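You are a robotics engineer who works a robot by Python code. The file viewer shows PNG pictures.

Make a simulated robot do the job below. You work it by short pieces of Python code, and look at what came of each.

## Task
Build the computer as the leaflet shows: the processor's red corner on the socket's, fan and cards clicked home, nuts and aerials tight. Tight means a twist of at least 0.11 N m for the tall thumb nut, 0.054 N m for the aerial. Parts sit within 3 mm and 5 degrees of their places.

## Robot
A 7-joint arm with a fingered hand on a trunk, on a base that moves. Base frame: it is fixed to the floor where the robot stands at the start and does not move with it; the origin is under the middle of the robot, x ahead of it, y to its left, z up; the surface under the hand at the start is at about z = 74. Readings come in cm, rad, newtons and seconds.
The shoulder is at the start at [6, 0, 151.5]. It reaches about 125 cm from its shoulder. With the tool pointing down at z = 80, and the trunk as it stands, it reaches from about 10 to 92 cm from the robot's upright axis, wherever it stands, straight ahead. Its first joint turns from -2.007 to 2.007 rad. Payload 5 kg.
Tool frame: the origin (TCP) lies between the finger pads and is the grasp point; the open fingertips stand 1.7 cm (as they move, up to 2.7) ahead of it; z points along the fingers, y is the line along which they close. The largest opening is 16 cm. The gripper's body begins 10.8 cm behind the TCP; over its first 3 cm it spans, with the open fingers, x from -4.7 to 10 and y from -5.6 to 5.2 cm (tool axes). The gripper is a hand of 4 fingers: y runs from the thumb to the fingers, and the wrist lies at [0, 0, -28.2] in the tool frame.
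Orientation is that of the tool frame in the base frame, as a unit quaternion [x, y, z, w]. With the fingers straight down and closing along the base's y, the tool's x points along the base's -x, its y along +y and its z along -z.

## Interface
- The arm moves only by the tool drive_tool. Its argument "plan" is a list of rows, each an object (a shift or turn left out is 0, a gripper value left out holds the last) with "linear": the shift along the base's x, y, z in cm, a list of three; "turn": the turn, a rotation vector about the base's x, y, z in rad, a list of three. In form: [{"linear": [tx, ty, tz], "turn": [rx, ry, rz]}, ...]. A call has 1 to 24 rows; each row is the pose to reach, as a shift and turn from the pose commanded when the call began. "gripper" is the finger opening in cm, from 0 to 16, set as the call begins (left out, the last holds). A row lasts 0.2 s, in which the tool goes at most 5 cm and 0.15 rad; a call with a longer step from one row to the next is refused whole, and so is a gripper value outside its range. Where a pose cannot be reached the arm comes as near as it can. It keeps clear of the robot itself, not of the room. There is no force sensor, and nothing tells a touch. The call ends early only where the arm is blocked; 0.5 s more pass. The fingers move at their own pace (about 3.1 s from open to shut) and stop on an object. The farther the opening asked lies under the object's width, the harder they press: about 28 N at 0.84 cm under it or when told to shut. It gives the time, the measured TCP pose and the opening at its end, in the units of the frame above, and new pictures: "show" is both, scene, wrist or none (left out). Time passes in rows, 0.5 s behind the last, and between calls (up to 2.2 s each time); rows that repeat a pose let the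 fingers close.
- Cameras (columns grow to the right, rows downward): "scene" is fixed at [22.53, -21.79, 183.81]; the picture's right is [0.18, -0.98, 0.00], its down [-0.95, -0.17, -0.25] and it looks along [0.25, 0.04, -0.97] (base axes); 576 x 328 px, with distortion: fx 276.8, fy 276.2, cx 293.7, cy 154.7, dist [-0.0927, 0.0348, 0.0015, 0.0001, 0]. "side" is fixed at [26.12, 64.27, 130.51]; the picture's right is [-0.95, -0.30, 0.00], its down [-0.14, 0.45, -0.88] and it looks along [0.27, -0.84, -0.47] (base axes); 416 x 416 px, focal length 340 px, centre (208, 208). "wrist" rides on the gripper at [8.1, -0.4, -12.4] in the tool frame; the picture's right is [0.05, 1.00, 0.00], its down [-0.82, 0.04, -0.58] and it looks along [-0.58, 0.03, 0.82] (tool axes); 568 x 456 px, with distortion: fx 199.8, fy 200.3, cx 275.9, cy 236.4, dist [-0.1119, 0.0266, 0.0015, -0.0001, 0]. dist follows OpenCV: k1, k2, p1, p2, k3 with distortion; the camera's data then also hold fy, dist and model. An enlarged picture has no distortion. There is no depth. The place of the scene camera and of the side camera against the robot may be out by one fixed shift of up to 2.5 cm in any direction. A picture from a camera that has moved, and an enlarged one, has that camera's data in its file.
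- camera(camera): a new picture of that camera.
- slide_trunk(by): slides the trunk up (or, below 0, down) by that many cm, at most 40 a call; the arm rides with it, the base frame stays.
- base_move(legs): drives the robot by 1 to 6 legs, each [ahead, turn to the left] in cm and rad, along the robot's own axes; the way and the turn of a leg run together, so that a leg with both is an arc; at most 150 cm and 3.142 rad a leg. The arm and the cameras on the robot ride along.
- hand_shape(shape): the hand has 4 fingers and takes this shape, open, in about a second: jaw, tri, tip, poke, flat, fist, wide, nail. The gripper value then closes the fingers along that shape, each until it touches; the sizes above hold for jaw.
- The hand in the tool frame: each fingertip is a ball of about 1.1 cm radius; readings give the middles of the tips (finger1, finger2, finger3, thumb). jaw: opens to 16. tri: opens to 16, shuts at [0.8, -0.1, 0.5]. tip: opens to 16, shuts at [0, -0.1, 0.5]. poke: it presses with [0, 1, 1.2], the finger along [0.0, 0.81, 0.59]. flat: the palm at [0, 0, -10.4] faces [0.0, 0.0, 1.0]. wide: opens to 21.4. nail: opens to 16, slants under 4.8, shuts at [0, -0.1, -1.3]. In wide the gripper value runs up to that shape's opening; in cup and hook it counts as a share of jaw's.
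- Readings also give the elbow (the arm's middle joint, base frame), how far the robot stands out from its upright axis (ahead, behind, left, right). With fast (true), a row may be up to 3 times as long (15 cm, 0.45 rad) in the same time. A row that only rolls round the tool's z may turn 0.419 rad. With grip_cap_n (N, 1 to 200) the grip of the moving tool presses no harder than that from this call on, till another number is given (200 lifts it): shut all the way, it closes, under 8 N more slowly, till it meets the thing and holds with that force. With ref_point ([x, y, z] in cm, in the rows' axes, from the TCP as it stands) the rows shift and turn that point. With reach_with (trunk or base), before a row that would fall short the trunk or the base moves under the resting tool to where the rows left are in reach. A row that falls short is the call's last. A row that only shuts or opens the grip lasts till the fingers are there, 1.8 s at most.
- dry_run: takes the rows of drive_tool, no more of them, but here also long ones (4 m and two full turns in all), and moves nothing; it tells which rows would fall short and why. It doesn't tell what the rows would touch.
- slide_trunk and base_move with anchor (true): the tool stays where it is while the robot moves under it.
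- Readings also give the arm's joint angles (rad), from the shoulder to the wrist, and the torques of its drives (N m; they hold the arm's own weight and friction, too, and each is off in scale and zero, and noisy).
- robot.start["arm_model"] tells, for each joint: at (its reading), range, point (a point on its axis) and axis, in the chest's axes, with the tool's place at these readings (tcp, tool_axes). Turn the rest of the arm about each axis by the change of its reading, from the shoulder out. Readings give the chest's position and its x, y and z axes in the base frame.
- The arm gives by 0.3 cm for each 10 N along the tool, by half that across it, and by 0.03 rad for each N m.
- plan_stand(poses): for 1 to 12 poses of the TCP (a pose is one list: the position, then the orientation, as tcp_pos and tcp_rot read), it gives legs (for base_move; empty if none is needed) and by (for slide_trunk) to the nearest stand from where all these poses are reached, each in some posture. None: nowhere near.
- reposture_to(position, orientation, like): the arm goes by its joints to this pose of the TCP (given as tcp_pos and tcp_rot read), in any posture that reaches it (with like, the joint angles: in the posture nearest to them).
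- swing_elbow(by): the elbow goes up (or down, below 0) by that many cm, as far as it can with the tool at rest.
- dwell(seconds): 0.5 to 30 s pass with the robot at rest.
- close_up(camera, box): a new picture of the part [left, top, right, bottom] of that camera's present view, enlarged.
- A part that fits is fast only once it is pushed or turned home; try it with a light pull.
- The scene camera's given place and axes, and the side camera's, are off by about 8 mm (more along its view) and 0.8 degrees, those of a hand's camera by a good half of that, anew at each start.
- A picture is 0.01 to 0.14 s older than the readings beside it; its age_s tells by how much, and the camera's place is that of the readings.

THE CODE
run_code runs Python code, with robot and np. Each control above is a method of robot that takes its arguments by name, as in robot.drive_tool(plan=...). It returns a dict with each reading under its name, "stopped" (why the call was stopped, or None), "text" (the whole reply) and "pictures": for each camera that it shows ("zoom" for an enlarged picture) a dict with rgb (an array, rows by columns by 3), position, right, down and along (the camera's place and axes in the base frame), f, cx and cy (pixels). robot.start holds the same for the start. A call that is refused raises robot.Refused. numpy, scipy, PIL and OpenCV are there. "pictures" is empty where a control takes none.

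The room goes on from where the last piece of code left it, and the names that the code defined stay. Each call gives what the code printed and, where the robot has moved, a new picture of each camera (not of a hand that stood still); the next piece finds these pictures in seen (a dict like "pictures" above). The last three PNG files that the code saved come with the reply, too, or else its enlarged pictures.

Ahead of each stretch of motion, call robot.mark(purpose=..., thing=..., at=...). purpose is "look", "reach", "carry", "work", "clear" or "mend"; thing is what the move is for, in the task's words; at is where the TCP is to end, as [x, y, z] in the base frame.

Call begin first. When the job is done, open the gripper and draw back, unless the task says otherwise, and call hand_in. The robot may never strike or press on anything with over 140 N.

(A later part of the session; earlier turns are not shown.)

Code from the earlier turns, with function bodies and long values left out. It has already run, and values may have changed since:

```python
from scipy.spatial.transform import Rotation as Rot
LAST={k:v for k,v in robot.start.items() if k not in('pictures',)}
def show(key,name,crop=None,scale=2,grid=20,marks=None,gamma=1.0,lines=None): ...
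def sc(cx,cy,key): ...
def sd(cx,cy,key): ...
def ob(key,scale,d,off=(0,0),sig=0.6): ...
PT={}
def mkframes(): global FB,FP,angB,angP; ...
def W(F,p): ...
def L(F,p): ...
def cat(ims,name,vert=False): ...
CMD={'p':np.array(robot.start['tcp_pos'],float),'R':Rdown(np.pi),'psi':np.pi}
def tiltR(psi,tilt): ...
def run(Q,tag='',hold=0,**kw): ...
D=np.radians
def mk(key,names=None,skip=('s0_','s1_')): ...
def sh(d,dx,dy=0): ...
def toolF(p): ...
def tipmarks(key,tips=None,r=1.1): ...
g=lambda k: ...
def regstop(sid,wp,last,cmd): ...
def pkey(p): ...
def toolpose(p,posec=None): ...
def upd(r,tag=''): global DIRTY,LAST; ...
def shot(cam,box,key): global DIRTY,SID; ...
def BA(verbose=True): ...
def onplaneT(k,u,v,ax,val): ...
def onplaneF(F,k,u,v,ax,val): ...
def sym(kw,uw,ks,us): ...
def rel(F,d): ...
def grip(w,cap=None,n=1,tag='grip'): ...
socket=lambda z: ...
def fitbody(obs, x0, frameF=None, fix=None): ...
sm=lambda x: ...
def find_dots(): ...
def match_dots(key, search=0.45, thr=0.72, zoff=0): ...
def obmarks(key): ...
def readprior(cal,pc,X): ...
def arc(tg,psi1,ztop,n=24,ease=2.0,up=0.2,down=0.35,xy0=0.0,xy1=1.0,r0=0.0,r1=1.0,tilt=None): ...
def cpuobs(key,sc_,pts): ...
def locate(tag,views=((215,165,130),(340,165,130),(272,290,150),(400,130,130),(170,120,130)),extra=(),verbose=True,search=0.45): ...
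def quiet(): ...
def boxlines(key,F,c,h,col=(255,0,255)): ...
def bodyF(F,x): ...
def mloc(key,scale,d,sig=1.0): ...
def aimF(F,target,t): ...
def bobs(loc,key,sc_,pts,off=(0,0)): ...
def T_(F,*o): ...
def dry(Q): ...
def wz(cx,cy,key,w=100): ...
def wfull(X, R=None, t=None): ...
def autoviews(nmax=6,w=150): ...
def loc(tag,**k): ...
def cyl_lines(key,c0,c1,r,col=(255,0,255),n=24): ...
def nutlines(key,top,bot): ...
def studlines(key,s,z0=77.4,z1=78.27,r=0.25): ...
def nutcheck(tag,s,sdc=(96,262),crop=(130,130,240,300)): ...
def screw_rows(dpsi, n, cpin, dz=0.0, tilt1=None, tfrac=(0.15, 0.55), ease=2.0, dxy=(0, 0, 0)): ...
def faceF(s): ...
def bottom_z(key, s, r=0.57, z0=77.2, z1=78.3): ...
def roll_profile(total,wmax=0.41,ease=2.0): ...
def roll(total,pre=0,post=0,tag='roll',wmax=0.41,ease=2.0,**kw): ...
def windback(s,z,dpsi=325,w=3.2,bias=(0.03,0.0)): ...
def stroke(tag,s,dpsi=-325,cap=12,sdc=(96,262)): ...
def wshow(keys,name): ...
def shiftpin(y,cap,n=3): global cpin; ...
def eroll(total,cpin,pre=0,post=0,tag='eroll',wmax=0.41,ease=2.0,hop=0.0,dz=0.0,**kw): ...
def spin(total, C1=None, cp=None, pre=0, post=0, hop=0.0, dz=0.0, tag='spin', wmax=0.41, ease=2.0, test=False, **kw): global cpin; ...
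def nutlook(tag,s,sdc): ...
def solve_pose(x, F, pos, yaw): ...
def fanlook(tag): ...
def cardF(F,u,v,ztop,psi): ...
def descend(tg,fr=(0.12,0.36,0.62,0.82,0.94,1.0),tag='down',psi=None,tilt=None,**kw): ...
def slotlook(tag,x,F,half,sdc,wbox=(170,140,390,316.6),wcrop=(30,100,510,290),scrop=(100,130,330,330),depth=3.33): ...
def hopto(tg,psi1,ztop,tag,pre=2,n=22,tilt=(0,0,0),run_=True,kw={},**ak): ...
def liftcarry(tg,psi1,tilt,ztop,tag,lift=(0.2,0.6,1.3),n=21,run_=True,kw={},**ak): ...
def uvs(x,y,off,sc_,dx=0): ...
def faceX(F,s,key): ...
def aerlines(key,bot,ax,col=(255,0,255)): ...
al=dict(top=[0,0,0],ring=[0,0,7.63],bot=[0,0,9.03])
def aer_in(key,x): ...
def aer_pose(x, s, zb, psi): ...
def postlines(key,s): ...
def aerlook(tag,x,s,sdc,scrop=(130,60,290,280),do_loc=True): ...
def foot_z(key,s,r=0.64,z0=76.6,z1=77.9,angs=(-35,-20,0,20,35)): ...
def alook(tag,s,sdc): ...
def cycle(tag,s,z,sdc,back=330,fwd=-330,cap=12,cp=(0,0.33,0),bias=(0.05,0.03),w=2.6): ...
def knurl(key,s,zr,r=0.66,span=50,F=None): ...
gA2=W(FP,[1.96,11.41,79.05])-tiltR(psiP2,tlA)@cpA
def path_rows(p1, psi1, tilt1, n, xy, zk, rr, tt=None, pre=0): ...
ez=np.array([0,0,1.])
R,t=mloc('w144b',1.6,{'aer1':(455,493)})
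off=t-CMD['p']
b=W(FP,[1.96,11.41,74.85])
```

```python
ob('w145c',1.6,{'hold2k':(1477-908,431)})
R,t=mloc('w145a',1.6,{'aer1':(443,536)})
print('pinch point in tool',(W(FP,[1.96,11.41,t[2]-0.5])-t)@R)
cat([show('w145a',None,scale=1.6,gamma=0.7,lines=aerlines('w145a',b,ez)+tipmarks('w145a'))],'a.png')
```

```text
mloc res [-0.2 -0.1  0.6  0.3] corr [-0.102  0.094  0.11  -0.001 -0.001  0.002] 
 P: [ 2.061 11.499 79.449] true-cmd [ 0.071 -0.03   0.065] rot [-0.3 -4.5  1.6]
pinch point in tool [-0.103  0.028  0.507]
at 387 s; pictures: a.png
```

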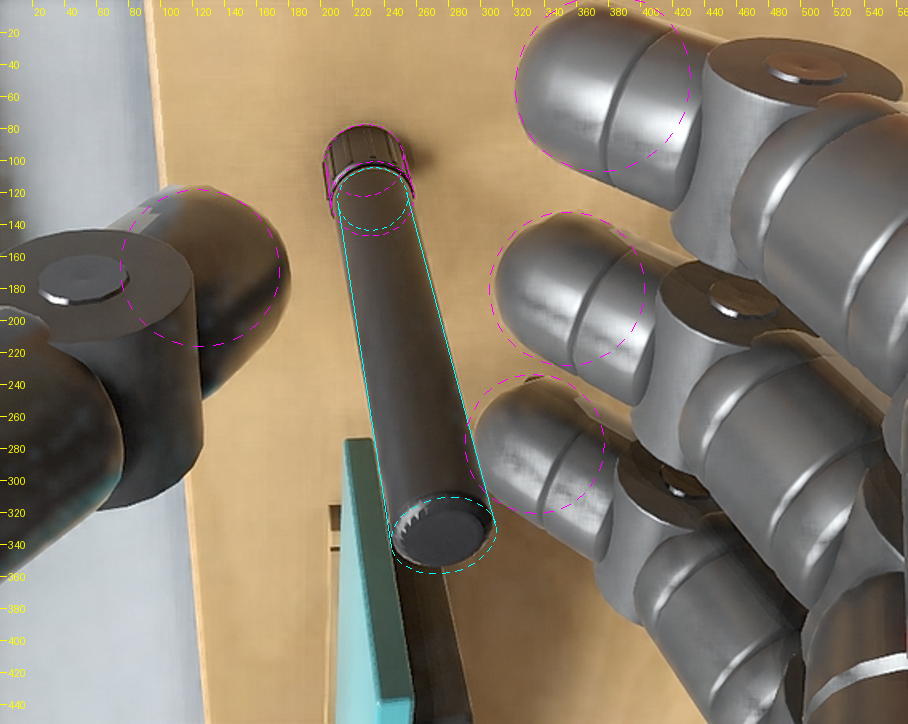

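```python
p1=CMD['p']+CMD['R']@np.array([-0.11,-0.07,0])
run(np.array([np.r_[p1,CMD['psi'],CMD['tilt']]]),'grip aerial2',hold=6,gripper=0,grip_cap_n=8)
shot('wrist',[205,175,365,303.4],'w146a');sd(228,190,'sd146a')
cat([show('w146a',None,scale=1.6,gamma=0.7),show('sd146a',None,crop=(100,100,330,416),scale=2.3,gamma=0.7,lines=aerlines('sd146a',b,ez))],'a.png')
```

```text
t 388.8 stop None tcp [53.16, -42.63, 79.3] err [ 0.188 -0.134 -0.076] rot err [ 0.001  0.001 -0.001] psi 233.2 gap 0.53
  tips [[3.0, 0.53, 0.6], [-0.02, 1.59, 0.55], [-2.95, 0.96, 0.58], [0.0, -1.59, 0.35]] 
  q [0.096, 1.847, -0.956, 1.356, -1.504, -0.998, -0.894] tau [-0.81, -45.25, -8.74, 5.65, -0.35, -0.03, -0.2] chest [-0.06, -0.02, 151.62]
at 389 s; pictures: scene, wrist, side, a.png
```

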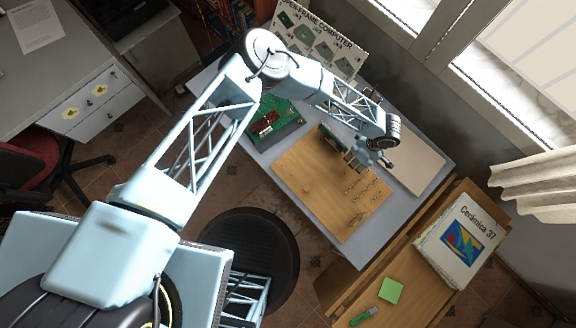

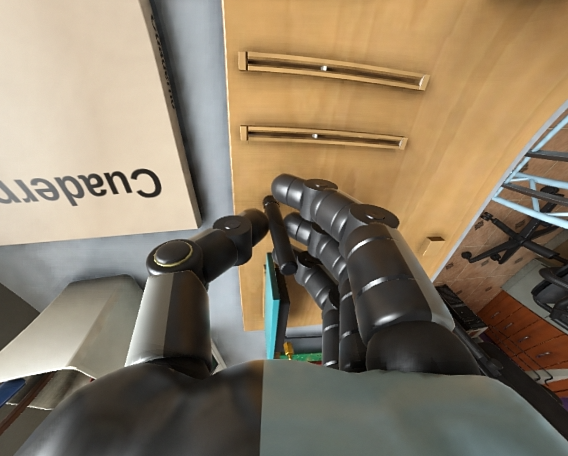

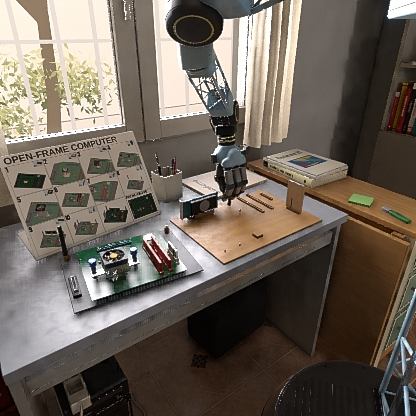

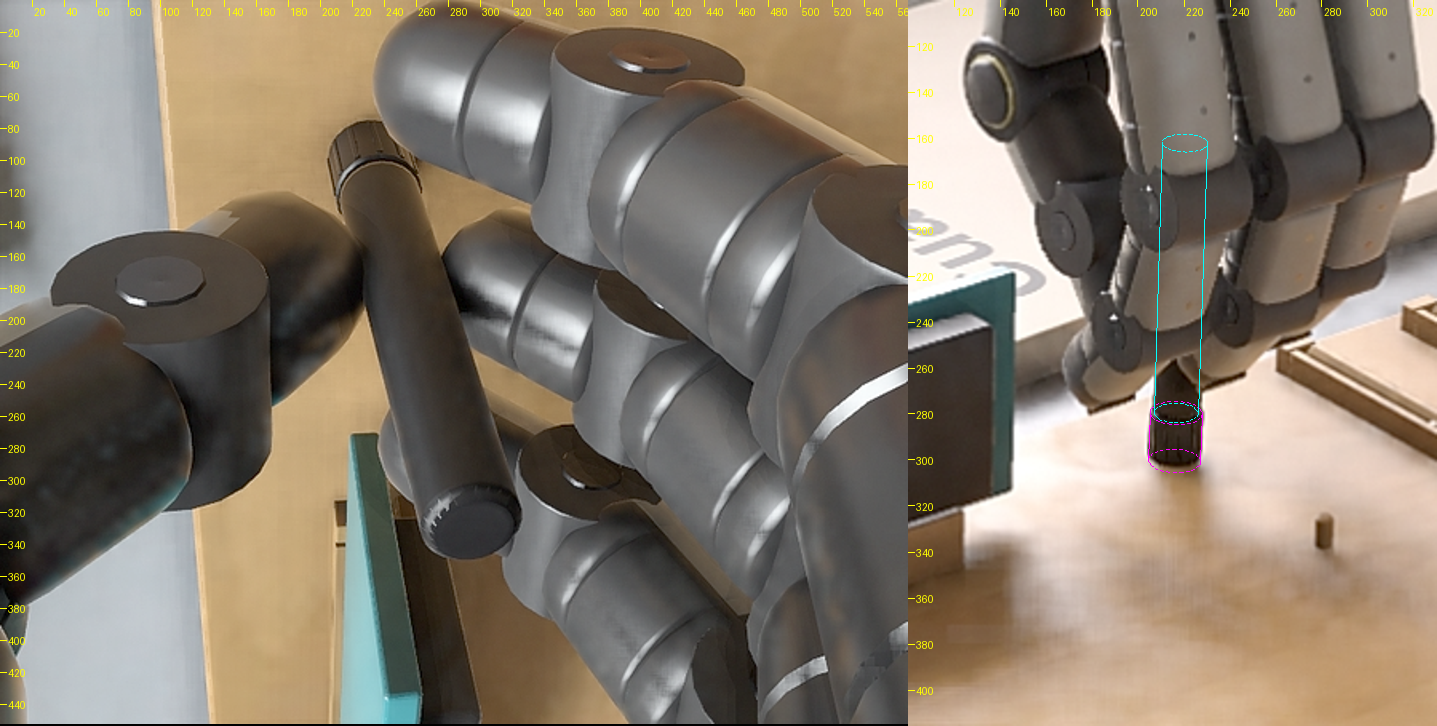

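```python
xb,r=fitbody(bobs(al,'w146a',1.6,{'top':(473,527),'ring':(377,198),'bot':(369,160)}),[0,0.7,-4.3,0.14,0,0],fix=[9,9,0.15,9,9,1e-3]);print(xb,np.round(r,1))
print(robot.start['arm_model'])
sR=(14.75,9.505)
for ps in (335,345,355,365):
    p,tl=aer_pose(xb,sR,78.4,D(ps))
    Q=path_rows(p,D(ps),tl,22,(4,19),[(8,88.8),(15,88.8),(22,p[2])],(3,22),(3,22))
    print(ps,p,tl);dry(Q)
```

```text
[-0.008  0.931 -4.301  0.149 -0.013 -0.   ] [-0.1  0.   0.9 -0.2 -0.8  0.2 -0.   0.  -0.   0.  -0.  -0. ]
{'at': [1.59191, 1.19346, 0.525, 1.56923, -0.90059, 0.63722, -2.16002], 'range': [[-1.95477, 1.95477], [-0.31416, 2.70526], [-2.56563, 2.56563], [0.03491, 2.56563], [-2.86234, 2.86234], [-2.00713, 2.00713], [-3.00197, 3.00197]], 'point': [[6.0, 0.04, -9.99], [6.0, 0.04, 0.01], [5.7, -13.88, 5.53], [7.16, -47.78, 14.94], [14.36, -56.67, 4.68], [29.85, -67.04, -20.5], [29.85, -67.04, -27.5]], 'axis': [[0.0, -0.0003, -1.0], [0.9998, -0.0211, 0.0], [-0.0196, -0.9294, 0.3686], [0.869, 0.1665, 0.466], [0.4944, -0.331, -0.8038], [0.5558, 0.8313, -0.0004], [-0.0002, -0.0004, -1.0]], 'slides': [False, False, False, False, False, False, False], 'tcp': [29.84, -67.05, -48.68], 'tool_axes': [[-1.0, 0.0001, 0.0002], [0.0001, 1.0, -0.0004], [-0.0002, -0.0004, -1.0]]}
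22 rows; max step 2.42 cm 0.099 rad
335 [ 66.513 -17.263  83.039] [-0.149  0.013  0.   ]
every row is in reach
22 rows; max step 2.42 cm 0.108 rad
345 [ 66.471 -17.235  83.039] [-0.149  0.013  0.   ]
every row is in reach
22 rows; max step 2.42 cm 0.118 rad
355 [ 66.425 -17.216  83.039] [-0.149  0.013  0.   ]
every row is in reach
22 rows; max step 2.42 cm 0.128 rad
365 [ 66.376 -17.205  83.039] [-0.149  0.013  0.   ]
every row is in reach
at 389 s; pictures: scene, wrist, side
```

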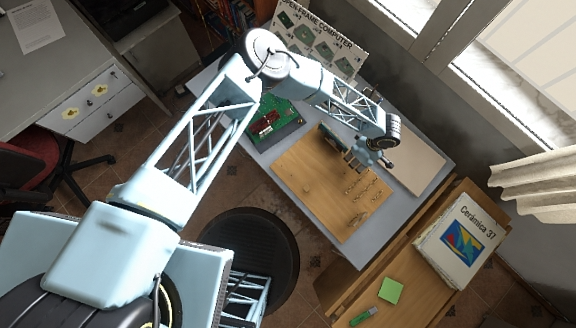

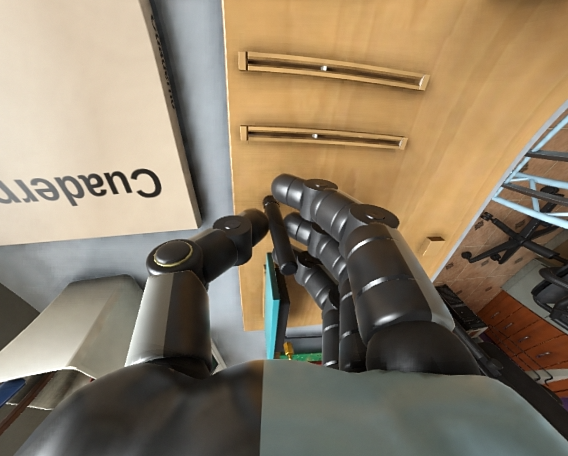

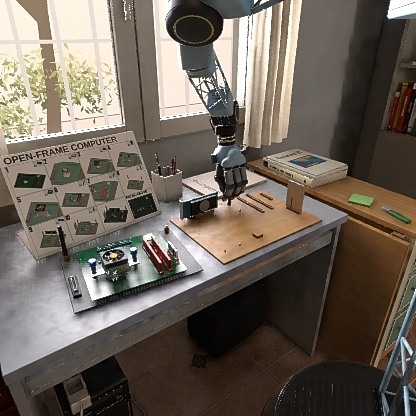

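```python
ps=D(352);p,tl=aer_pose(xb,sR,78.55,ps)
Q=path_rows(p,ps,tl,24,(6,20),[(10,88.8),(16,88.8),(24,p[2])],(4,22),(4,22))
print(np.round(np.c_[L(FP,Q[:,:3]),np.degrees(Q[:,3])],1))
assert dry(Q)
robot.mark(purpose='carry',thing='second aerial',at=[float(x) for x in p-[0,0,1.3]])
run(Q,'carry aerial2')
R,t=aerlook('147',xb,sR,(167,218))
```

```text
24 rows; max step 2.62 cm 0.122 rad
[[  1.9  11.6  79.6 233.2]
 [  1.9  11.6  80.4 233.2]
 [  1.9  11.6  81.4 233.2]
 [  1.9  11.6  82.7 233.2]
 [  1.9  11.6  84.1 236.7]
 [  1.9  11.6  85.5 243.7]
 [  1.2  11.5  86.8 250.7]
 [ -0.1  11.3  87.8 257.7]
 [ -2.   11.   88.5 264.7]
 [ -4.6  10.6  88.8 271.7]
 [ -7.1  10.2  88.8 278.6]
 [ -9.7   9.8  88.8 285.6]
 [-12.3   9.4  88.8 292.6]
 [-14.8   9.   88.8 299.6]
 [-17.4   8.6  88.8 306.6]
 [-20.    8.2  88.8 313.6]
 [-22.6   7.9  88.6 320.6]
 [-24.5   7.6  87.9 327.5]
 [-25.8   7.4  87.  334.5]
 [-26.4   7.3  86.  341.5]
 [-26.4   7.3  85.  348.5]
 [-26.4   7.3  84.1 352. ]
 [-26.4   7.3  83.4 352. ]
 [-26.4   7.3  83.2 352. ]]
every row is in reach
t 393.9 stop None tcp [66.51, -17.3, 83.14] err [ 0.071 -0.079 -0.049] rot err [0.002 0.001 0.003] psi 352.0 gap 0.29
  tips [[3.02, 0.25, 0.44], [-0.03, 1.74, 0.63], [-2.99, 0.7, 0.53], [0.03, -1.4, 0.38]] 
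  q [-0.503, 1.787, -0.942, 1.564, -1.389, -0.822, -2.597] tau [-1.77, -43.88, -9.36, 5.2, -0.14, 0.49, -0.12] chest [-0.09, 0.01, 152.01]
locate 65 dots rms 0.74 B: [14.509  9.454 83.293] true-cmd [0.024 0.06  0.104] rot(B axes, mrad) [-0.   1.6  0.6] corr [ 0.014 -0.073 -0.059  0.     0.     0.001]
foot [14.766  9.565 78.654] axis [0.002 0.    1.   ]
at 394 s; pictures: scene, wrist, side, a.png
```

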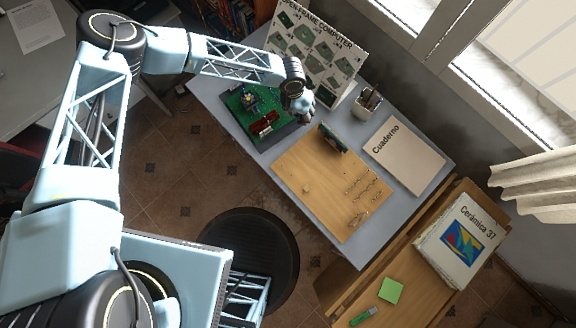

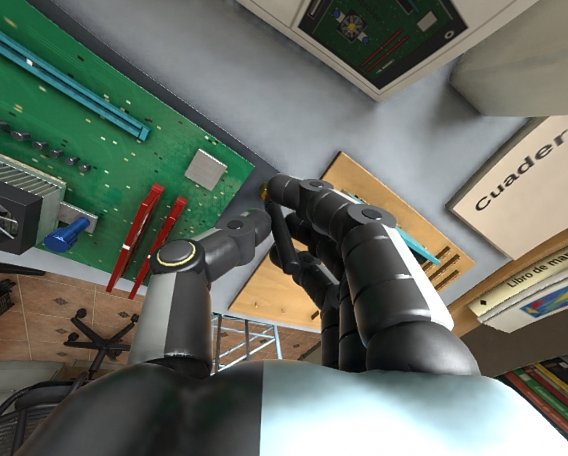

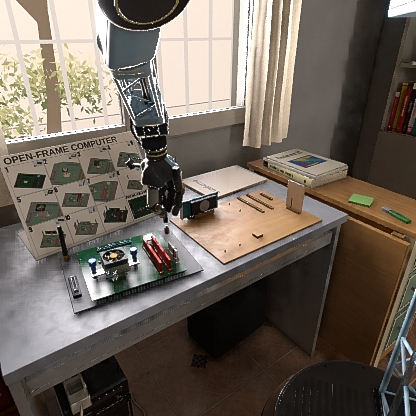

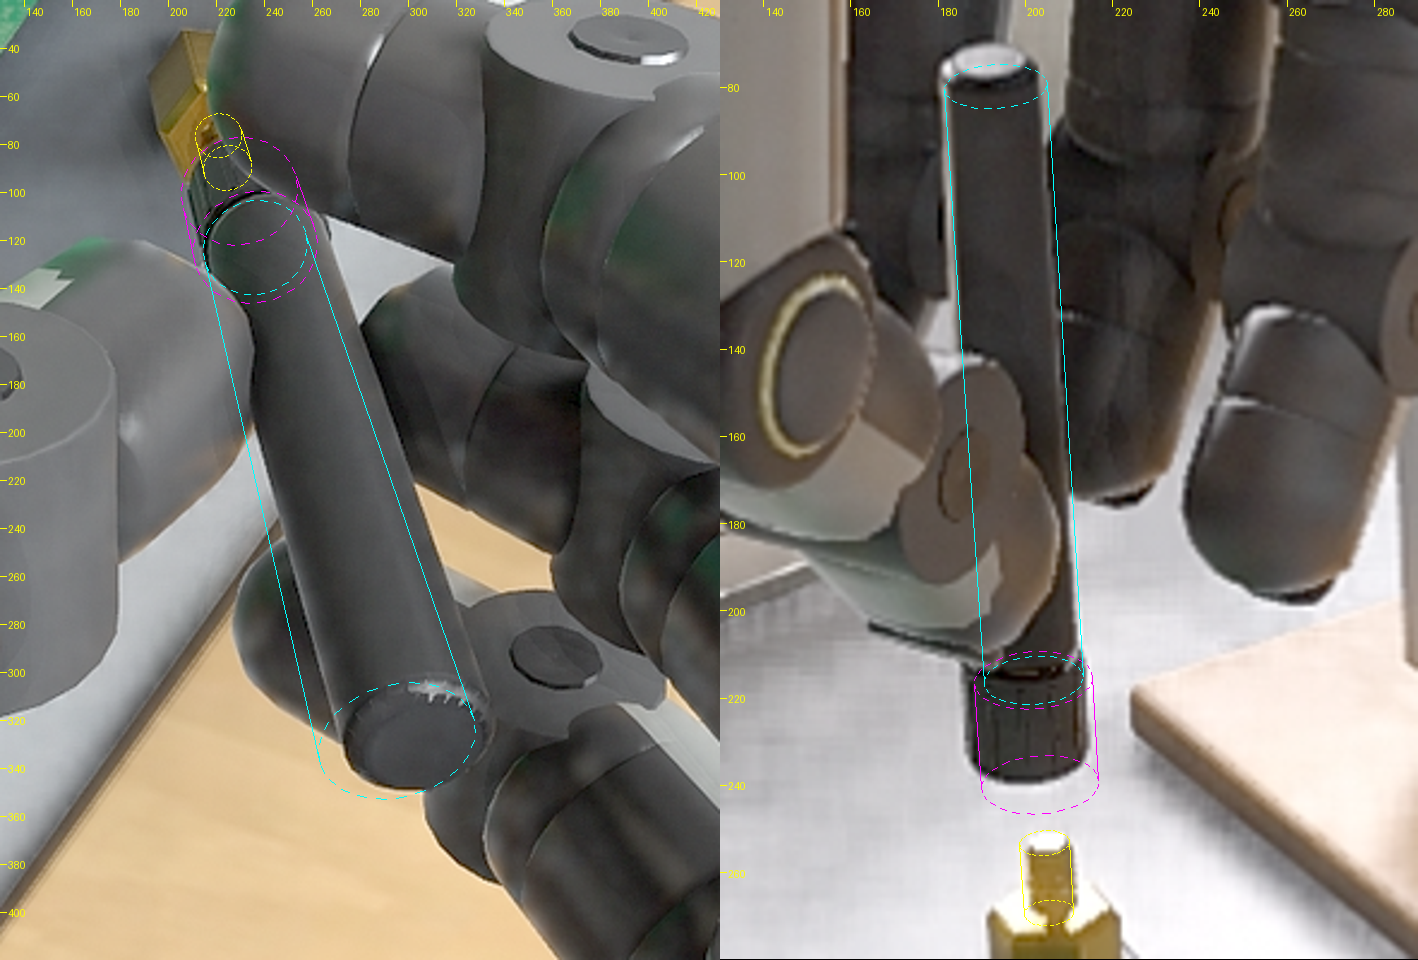

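```python
O=bobs(al,'w147a',2.4,{'top':(413,745),'ring':(266,247),'bot':(248,199)},(130,20))+bobs(al,'sd147a',960/220,{'top':(989-720-3,61),'ring':(1025-720-3,659),'bot':(1028-720-3,760)},(130,60))
xb,r=fitbody(O,xb,fix=[9,9,9,9,9,1e-3]);print(xb,np.round(r,1))
b_,ax_=aer_in('w147a',xb);print('foot',L(FB,b_),'axis',ax_@FB[1])
cat([show('w147a',None,crop=(130,20,430,420),scale=2.4,gamma=0.6,lines=aerlines('w147a',b_,ax_)+postlines('w147a',sR)),show('sd147a',None,crop=(130,60,290,280),scale=960/220,gamma=0.6,lines=aerlines('sd147a',b_,ax_)+postlines('sd147a',sR))],'a.png')
```

```text
[ 0.209  1.013 -4.546  0.148 -0.025  0.   ] [ 0.3  0.4 -0.7  0.9 -0.2 -2.2 -1.3 -0.1  0.9 -0.6  2.   0.3  0.   0.  -0.  -0.  -0.   0. ]
foot [14.75   9.684 78.912] axis [-0.006  0.009  1.   ]
at 394 s; pictures: a.png
```

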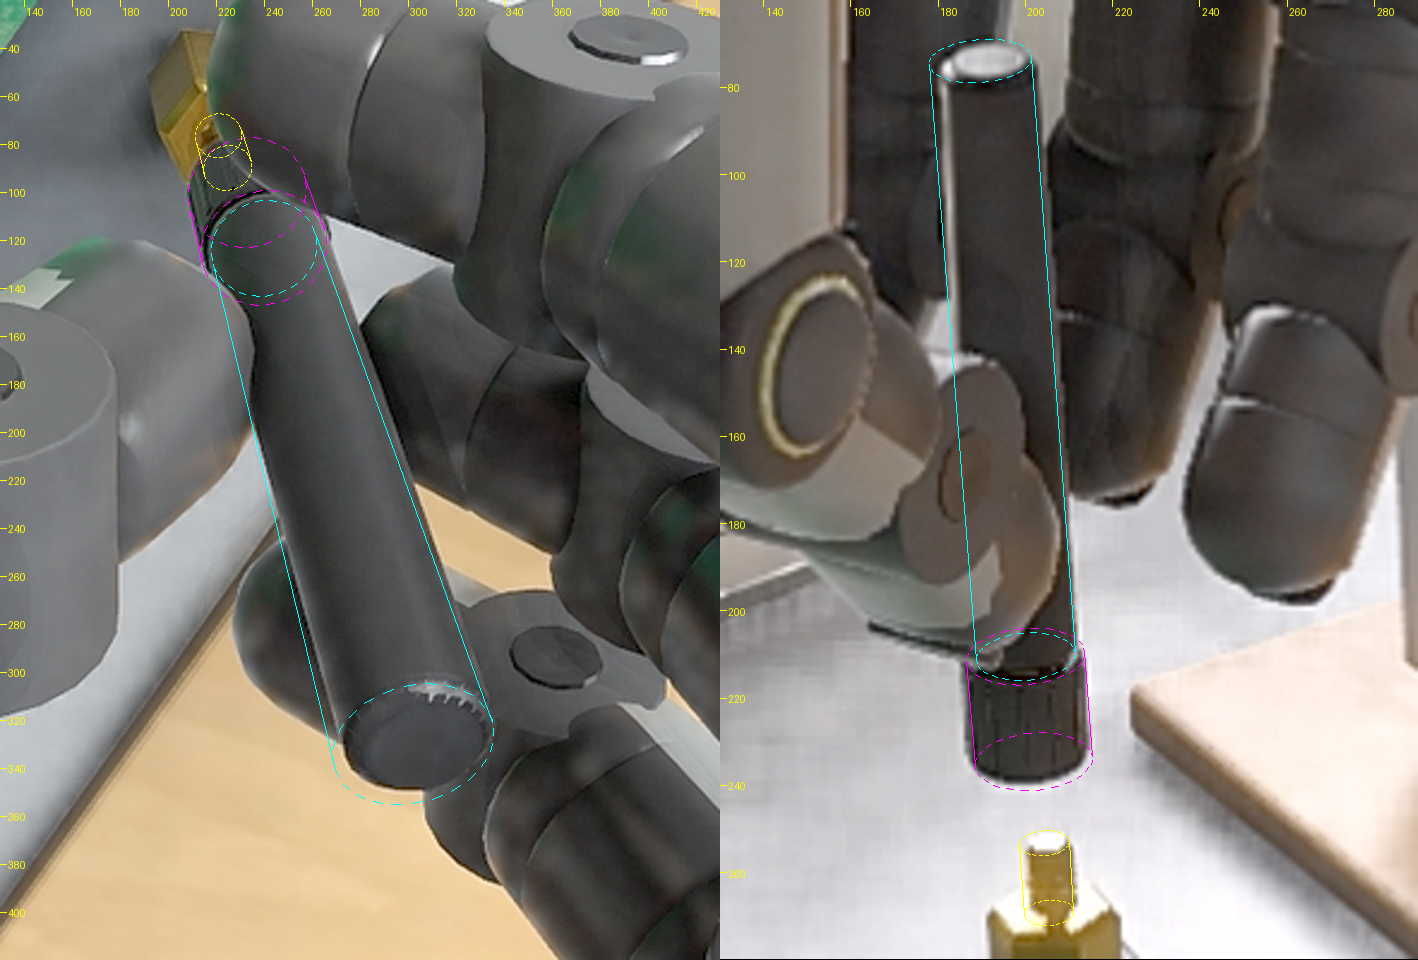

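```python
descend(rel(FB,[0.02,-0.18,-1.72]),fr=(0.1,0.28,0.46,0.64,0.82,0.95,1.0),tag='aerial2 on')
R,t=aerlook('148',xb,sR,(167,222),scrop=(130,60,290,280))
print(foot_z('sd148a',sR))
```

```text
t 395.8 stop None tcp [66.55, -17.1, 81.66] err [0.255 0.011 0.191] rot err [-0.    -0.002 -0.001] psi 352.0 gap 0.25
  tips [[3.02, 0.25, 0.44], [0.06, 1.54, 0.65], [-2.99, 0.7, 0.53], [0.03, -1.4, 0.38]] 
  q [-0.503, 1.819, -0.941, 1.536, -1.372, -0.817, -2.583] tau [-1.04, -38.6, -8.64, 5.91, -0.32, 0.29, -0.14] chest [-0.03, 0.0, 151.93]
locate 57 dots rms 0.81 B: [14.359  9.317 81.708] true-cmd [-0.146  0.103  0.238] rot(B axes, mrad) [ 2.6  2.9 -0.1] corr [ 0.01  -0.028 -0.097  0.001 -0.     0.   ]
foot [14.594  9.559 77.326] axis [-0.005  0.006  1.   ]
77.81
at 396 s; pictures: scene, wrist, side, a.png
```

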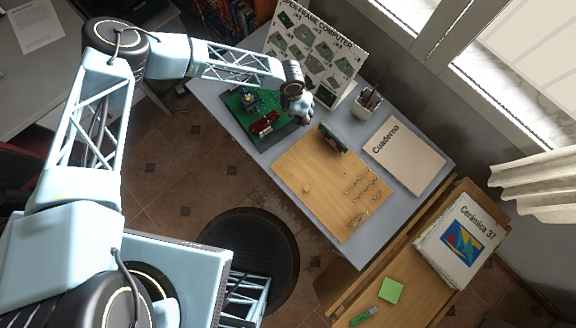

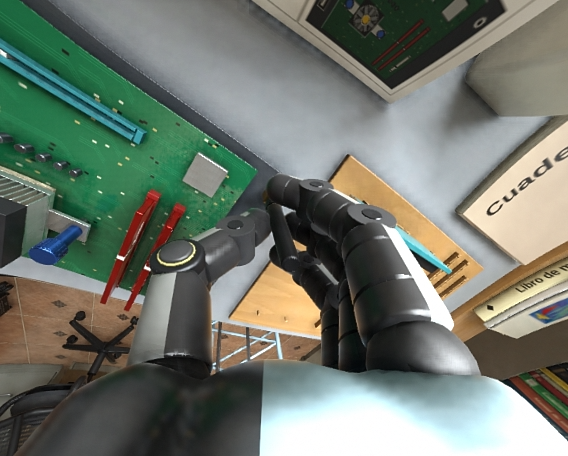

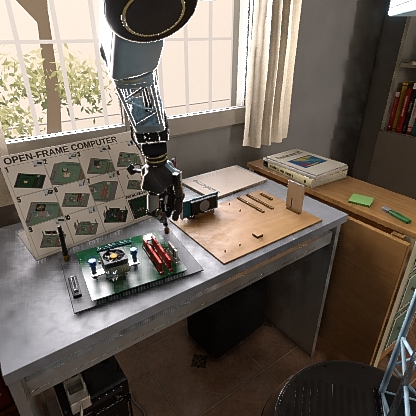

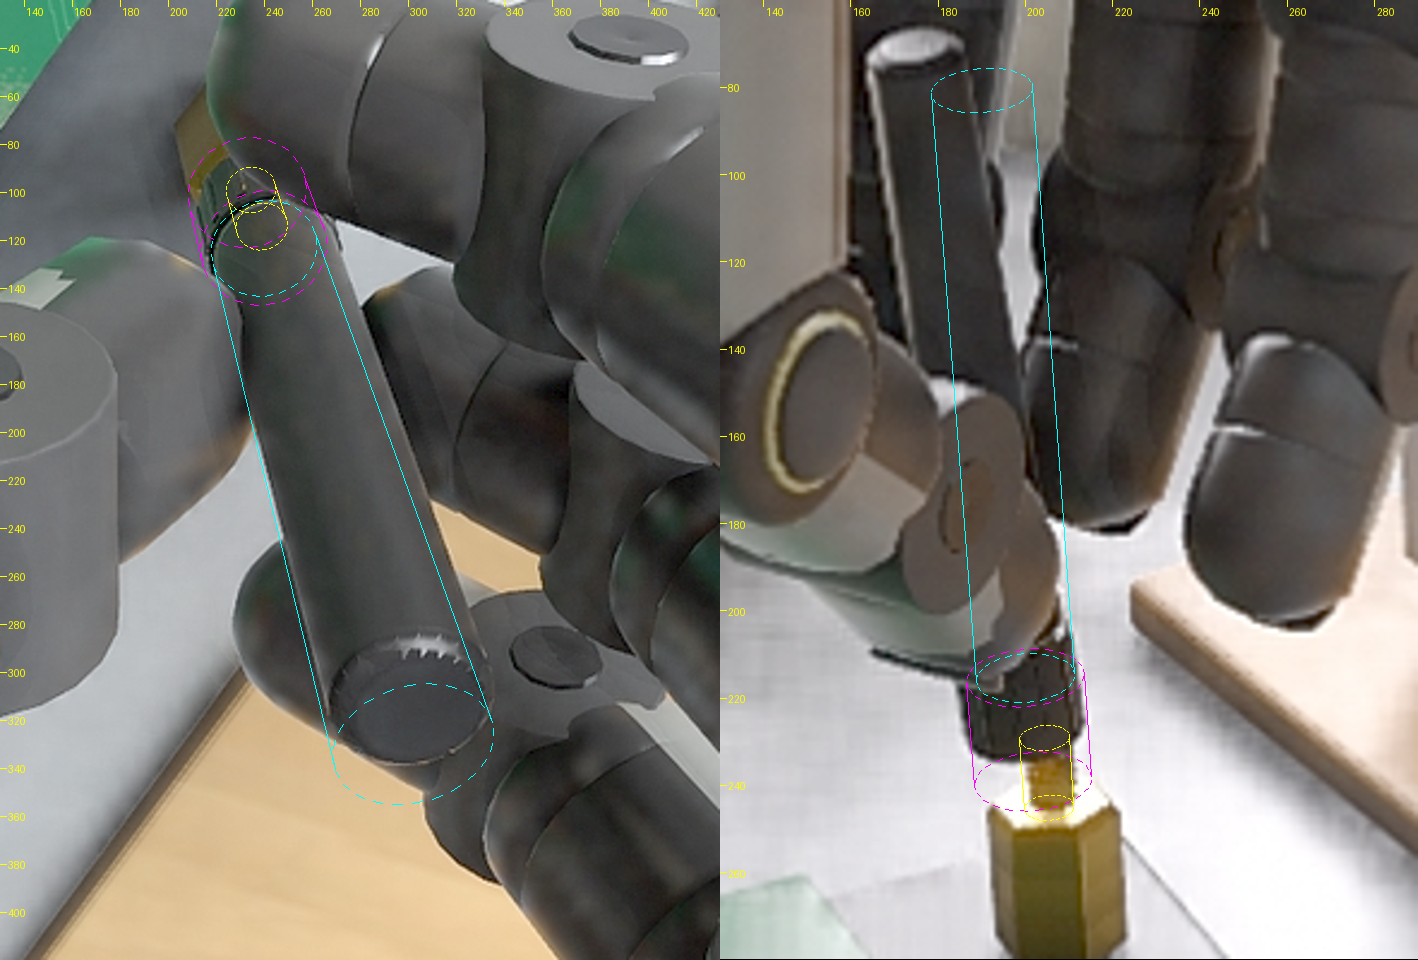

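```python
O=bobs(al,'w148a',2.4,{'top':(408,717),'ring':(275,254),'bot':(253,207)},(130,20))+bobs(al,'sd148a',960/220,{'top':(915-720-3,47),'ring':(1017-720-3,645),'bot':(1027-720-3,738)},(130,60))
xc,r=fitbody(O,xb,fix=[9,9,9,9,9,1e-3]);print(xc,np.round(r,1))
b_,ax_=aer_in('w148a',xc);print('foot',L(FB,b_),'axis',ax_@FB[1])
Rb=Rot.from_rotvec(xc[3:]).as_matrix();s_=(0.5-xc[2])/Rb[2,2];print('pinch point in tool',xc[:3]+s_*Rb[:,2],'above foot',9.03-s_)
sc(298,112,'sc148a')
cat([show('w148a',None,crop=(130,20,430,420),scale=2.4,gamma=0.6,lines=aerlines('w148a',b_,ax_)+postlines('w148a',sR)+tipmarks('w148a')),show('sd148a',None,crop=(130,60,290,280),scale=960/220,gamma=0.6,lines=aerlines('sd148a',b_,ax_)+postlines('sd148a',sR))],'a.png')
show('sc148a','b.png',scale=2.5,gamma=0.7,lines=aerlines('sc148a',b_,ax_))
```

```text
[ 0.947  0.876 -5.022  0.121 -0.097 -0.   ] [ 0.1 -0.2 -1.6  0.5  1.5 -0.3  0.6  0.3 -1.  -1.6  0.6  0.9  0.1 -0.  -0.1 -0.  -0.  -0. ]
foot [14.575  9.644 77.821] axis [-0.069  0.049  0.996]
pinch point in tool [0.406 0.202 0.5  ] above foot 3.440850150580597
at 396 s; pictures: a.png, b.png
```

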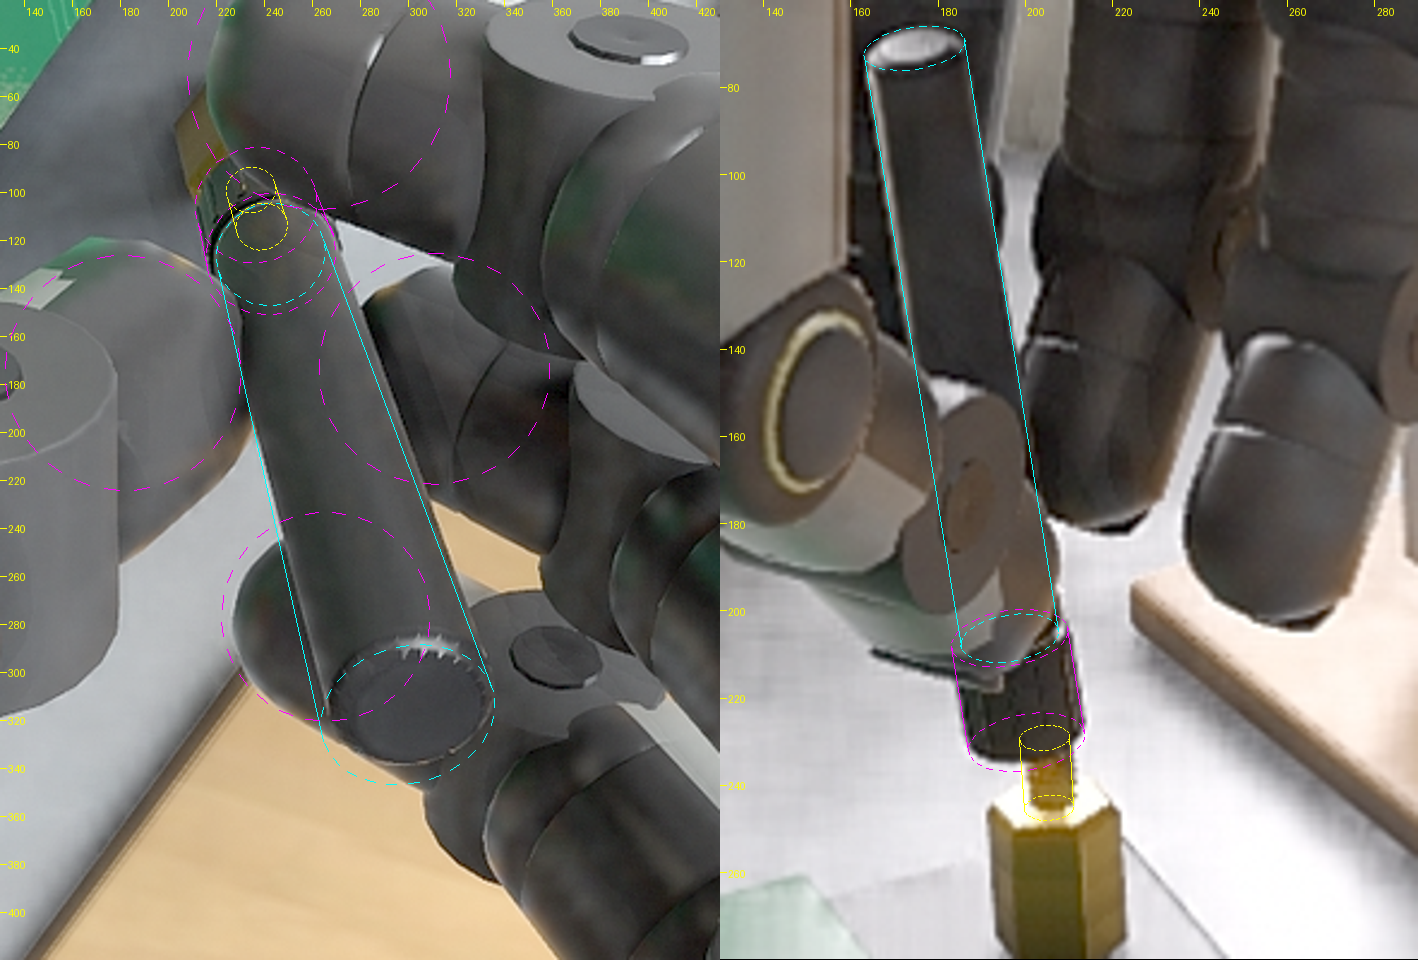

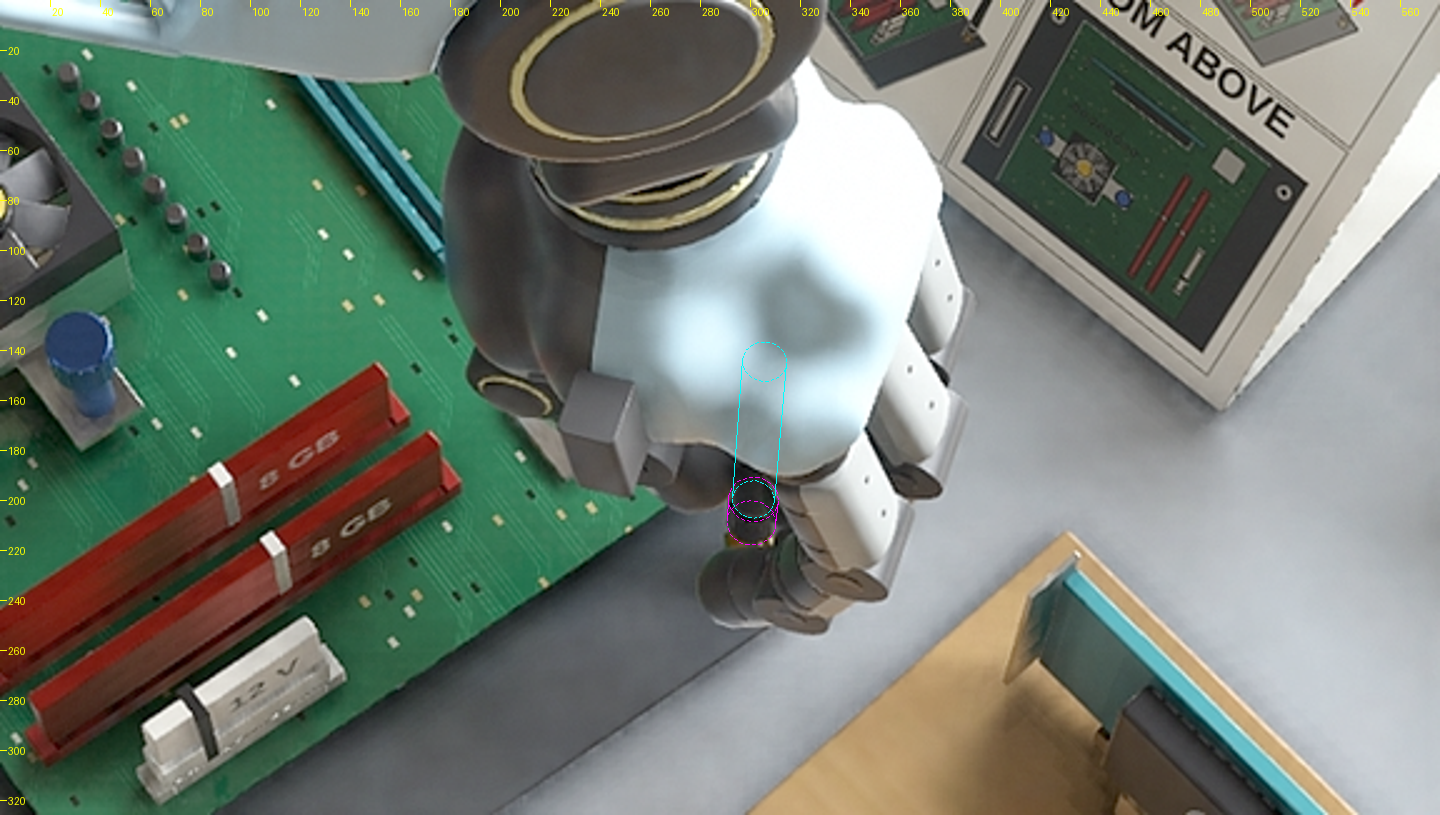

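```python
p,tl=aer_pose(xc,(14.745,9.51),78.12,CMD['psi']);p=p-FB[1]@np.array([-0.03,0.08,0.1])
print(p-CMD['p'],tl)
p0=CMD['p'].copy();t0=CMD['tilt'].copy();Q=[]
for fz,fx in [(0.35,0),(0.8,0.05),(1,0.3),(1,0.7),(1,0.95),(1,1)]:
    Q.append(np.r_[p0+(p-p0)*[fx,fx,fz],CMD['psi'],t0+(tl-t0)*fx])
Q=np.array(Q)
print([np.round(L(FB,q[:3]+tiltR(q[3],q[4:])@(xc[:3]+9.03*Rot.from_rotvec(xc[3:]).as_matrix()[:,2])),2) for q in Q])
robot.mark(purpose='mend',thing='second aerial',at=[float(x) for x in p])
run(Q,'aerial2 recentre')
R,t=aerlook('149',xc,sR,(167,222),scrop=(130,60,290,280))
```

```text
[-0.441 -0.026  0.422] [-0.121  0.097  0.   ]
[array([14.73,  9.53, 77.73]), array([14.73,  9.52, 77.92]), array([14.75,  9.5 , 78.01]), array([14.76,  9.46, 78.01]), array([14.77,  9.44, 78.02]), array([14.77,  9.43, 78.02])]
t 397.2 stop None tcp [65.9, -17.13, 82.0] err [0.046 0.007 0.109] rot err [0.002 0.002 0.001] psi 352.0 gap 0.3
  tips [[3.01, 0.57, 0.64], [0.04, 1.6, 0.56], [-3.04, 0.8, 0.46], [0.03, -1.54, 0.38]] 
  q [-0.511, 1.801, -0.911, 1.614, -1.197, -0.794, -2.754] tau [-1.25, -42.42, -7.98, 6.65, 0.06, 0.23, -0.16] chest [0.0, 0.0, 151.93]
locate 58 dots rms 0.78 B: [14.743  8.917 81.986] true-cmd [-0.085  0.004  0.095] rot(B axes, mrad) [-0.1  0.4  0.3] corr [ 0.131 -0.01  -0.041 -0.     0.     0.001]
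foot [14.688  9.434 78.115] axis [0. 0. 1.]
at 397 s; pictures: scene, wrist, side, a.png
```

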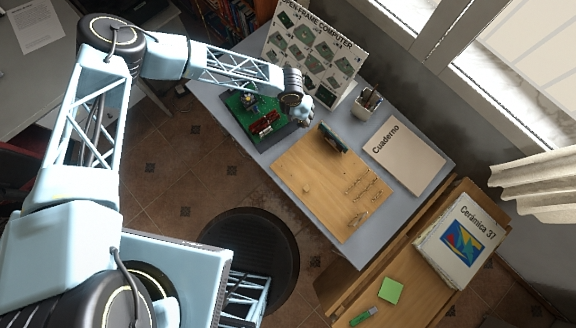

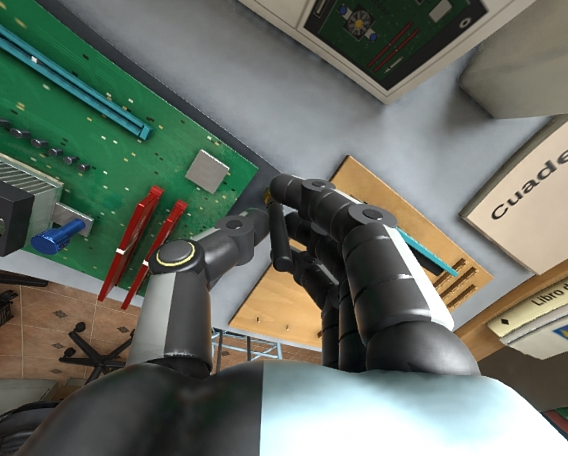

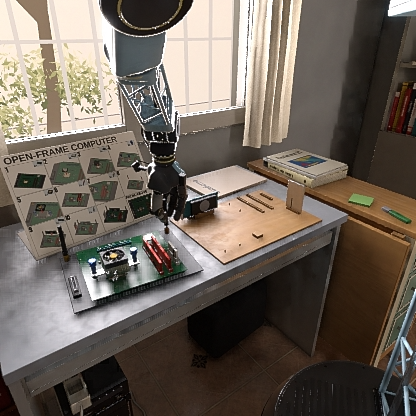

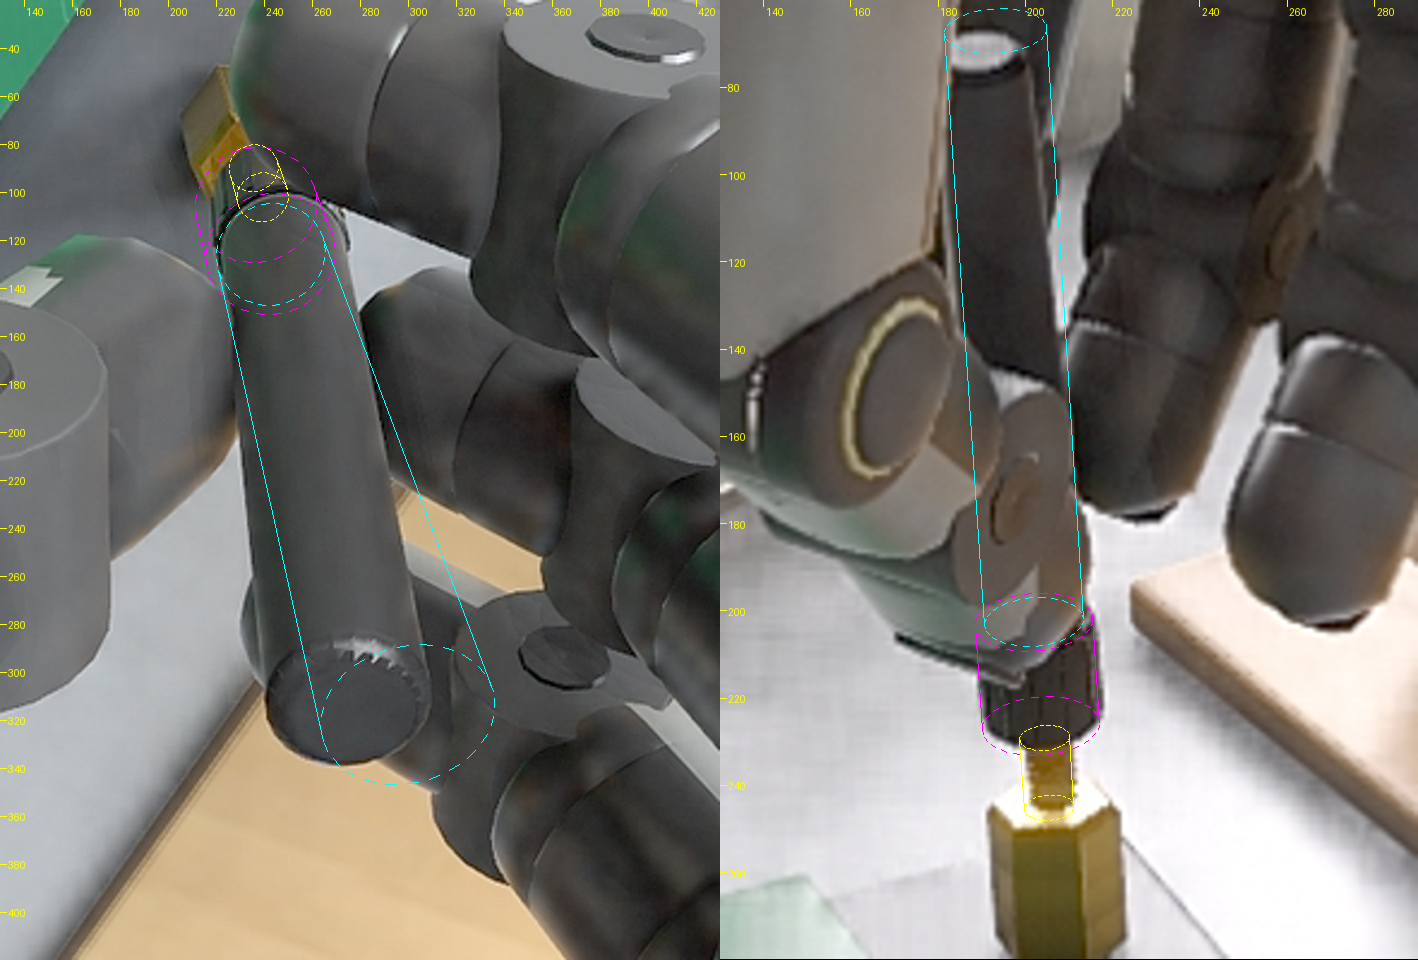

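```python
O=bobs(al,'w149a',2.4,{'top':(343,712),'ring':(283,250),'bot':(266,205)},(130,20))+bobs(al,'sd149a',960/220,{'top':(985-720-3,50),'ring':(1036-720-3,630),'bot':(1043-720-3,722)},(130,60))
xd,r=fitbody(O,xc,fix=[9,9,9,9,9,1e-3]);print(xd,np.round(r,1))
b_,ax_=aer_in('w149a',xd);print('foot',L(FB,b_),'axis',ax_@FB[1])
Rb=Rot.from_rotvec(xd[3:]).as_matrix();s_=(0.5-xd[2])/Rb[2,2];print('pinch point in tool',xd[:3]+s_*Rb[:,2],'above foot',9.03-s_)
sc(298,112,'sc149a');wz(272,205,'w149b',95)
hexl=lambda k:cyl_lines(k,W(FB,[14.745,9.51,75.0]),W(FB,[14.745,9.51,77.0]),0.7,(255,128,0))
cat([show('w149b',None,crop=(180,100,380,330),scale=4,gamma=0.6,lines=aerlines('w149b',b_,ax_)+postlines('w149b',sR)+hexl('w149b')),show('sd149a',None,crop=(175,190,235,265),scale=12,gamma=0.6,lines=aerlines('sd149a',b_,ax_)+postlines('sd149a',sR)+hexl('sd149a'))],'a.png')
show('sc149a','b.png',crop=(260,170,340,250),scale=10,gamma=0.6,lines=aerlines('sc149a',b_,ax_)+hexl('sc149a'))
```

```text
[ 0.927  0.464 -4.989  0.059 -0.093 -0.   ] [ 0.4  0.3 -2.5  0.3  1.6 -1.3 -1.   0.5  0.7 -1.3  1.5  0.6 -0.  -0.   0.  -0.   0.  -0. ]
foot [14.8    9.546 78.048] axis [-0.048 -0.04   0.998]
pinch point in tool [0.416 0.14  0.5  ] above foot 3.508111542201286
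at 397 s; pictures: a.png, b.png
```

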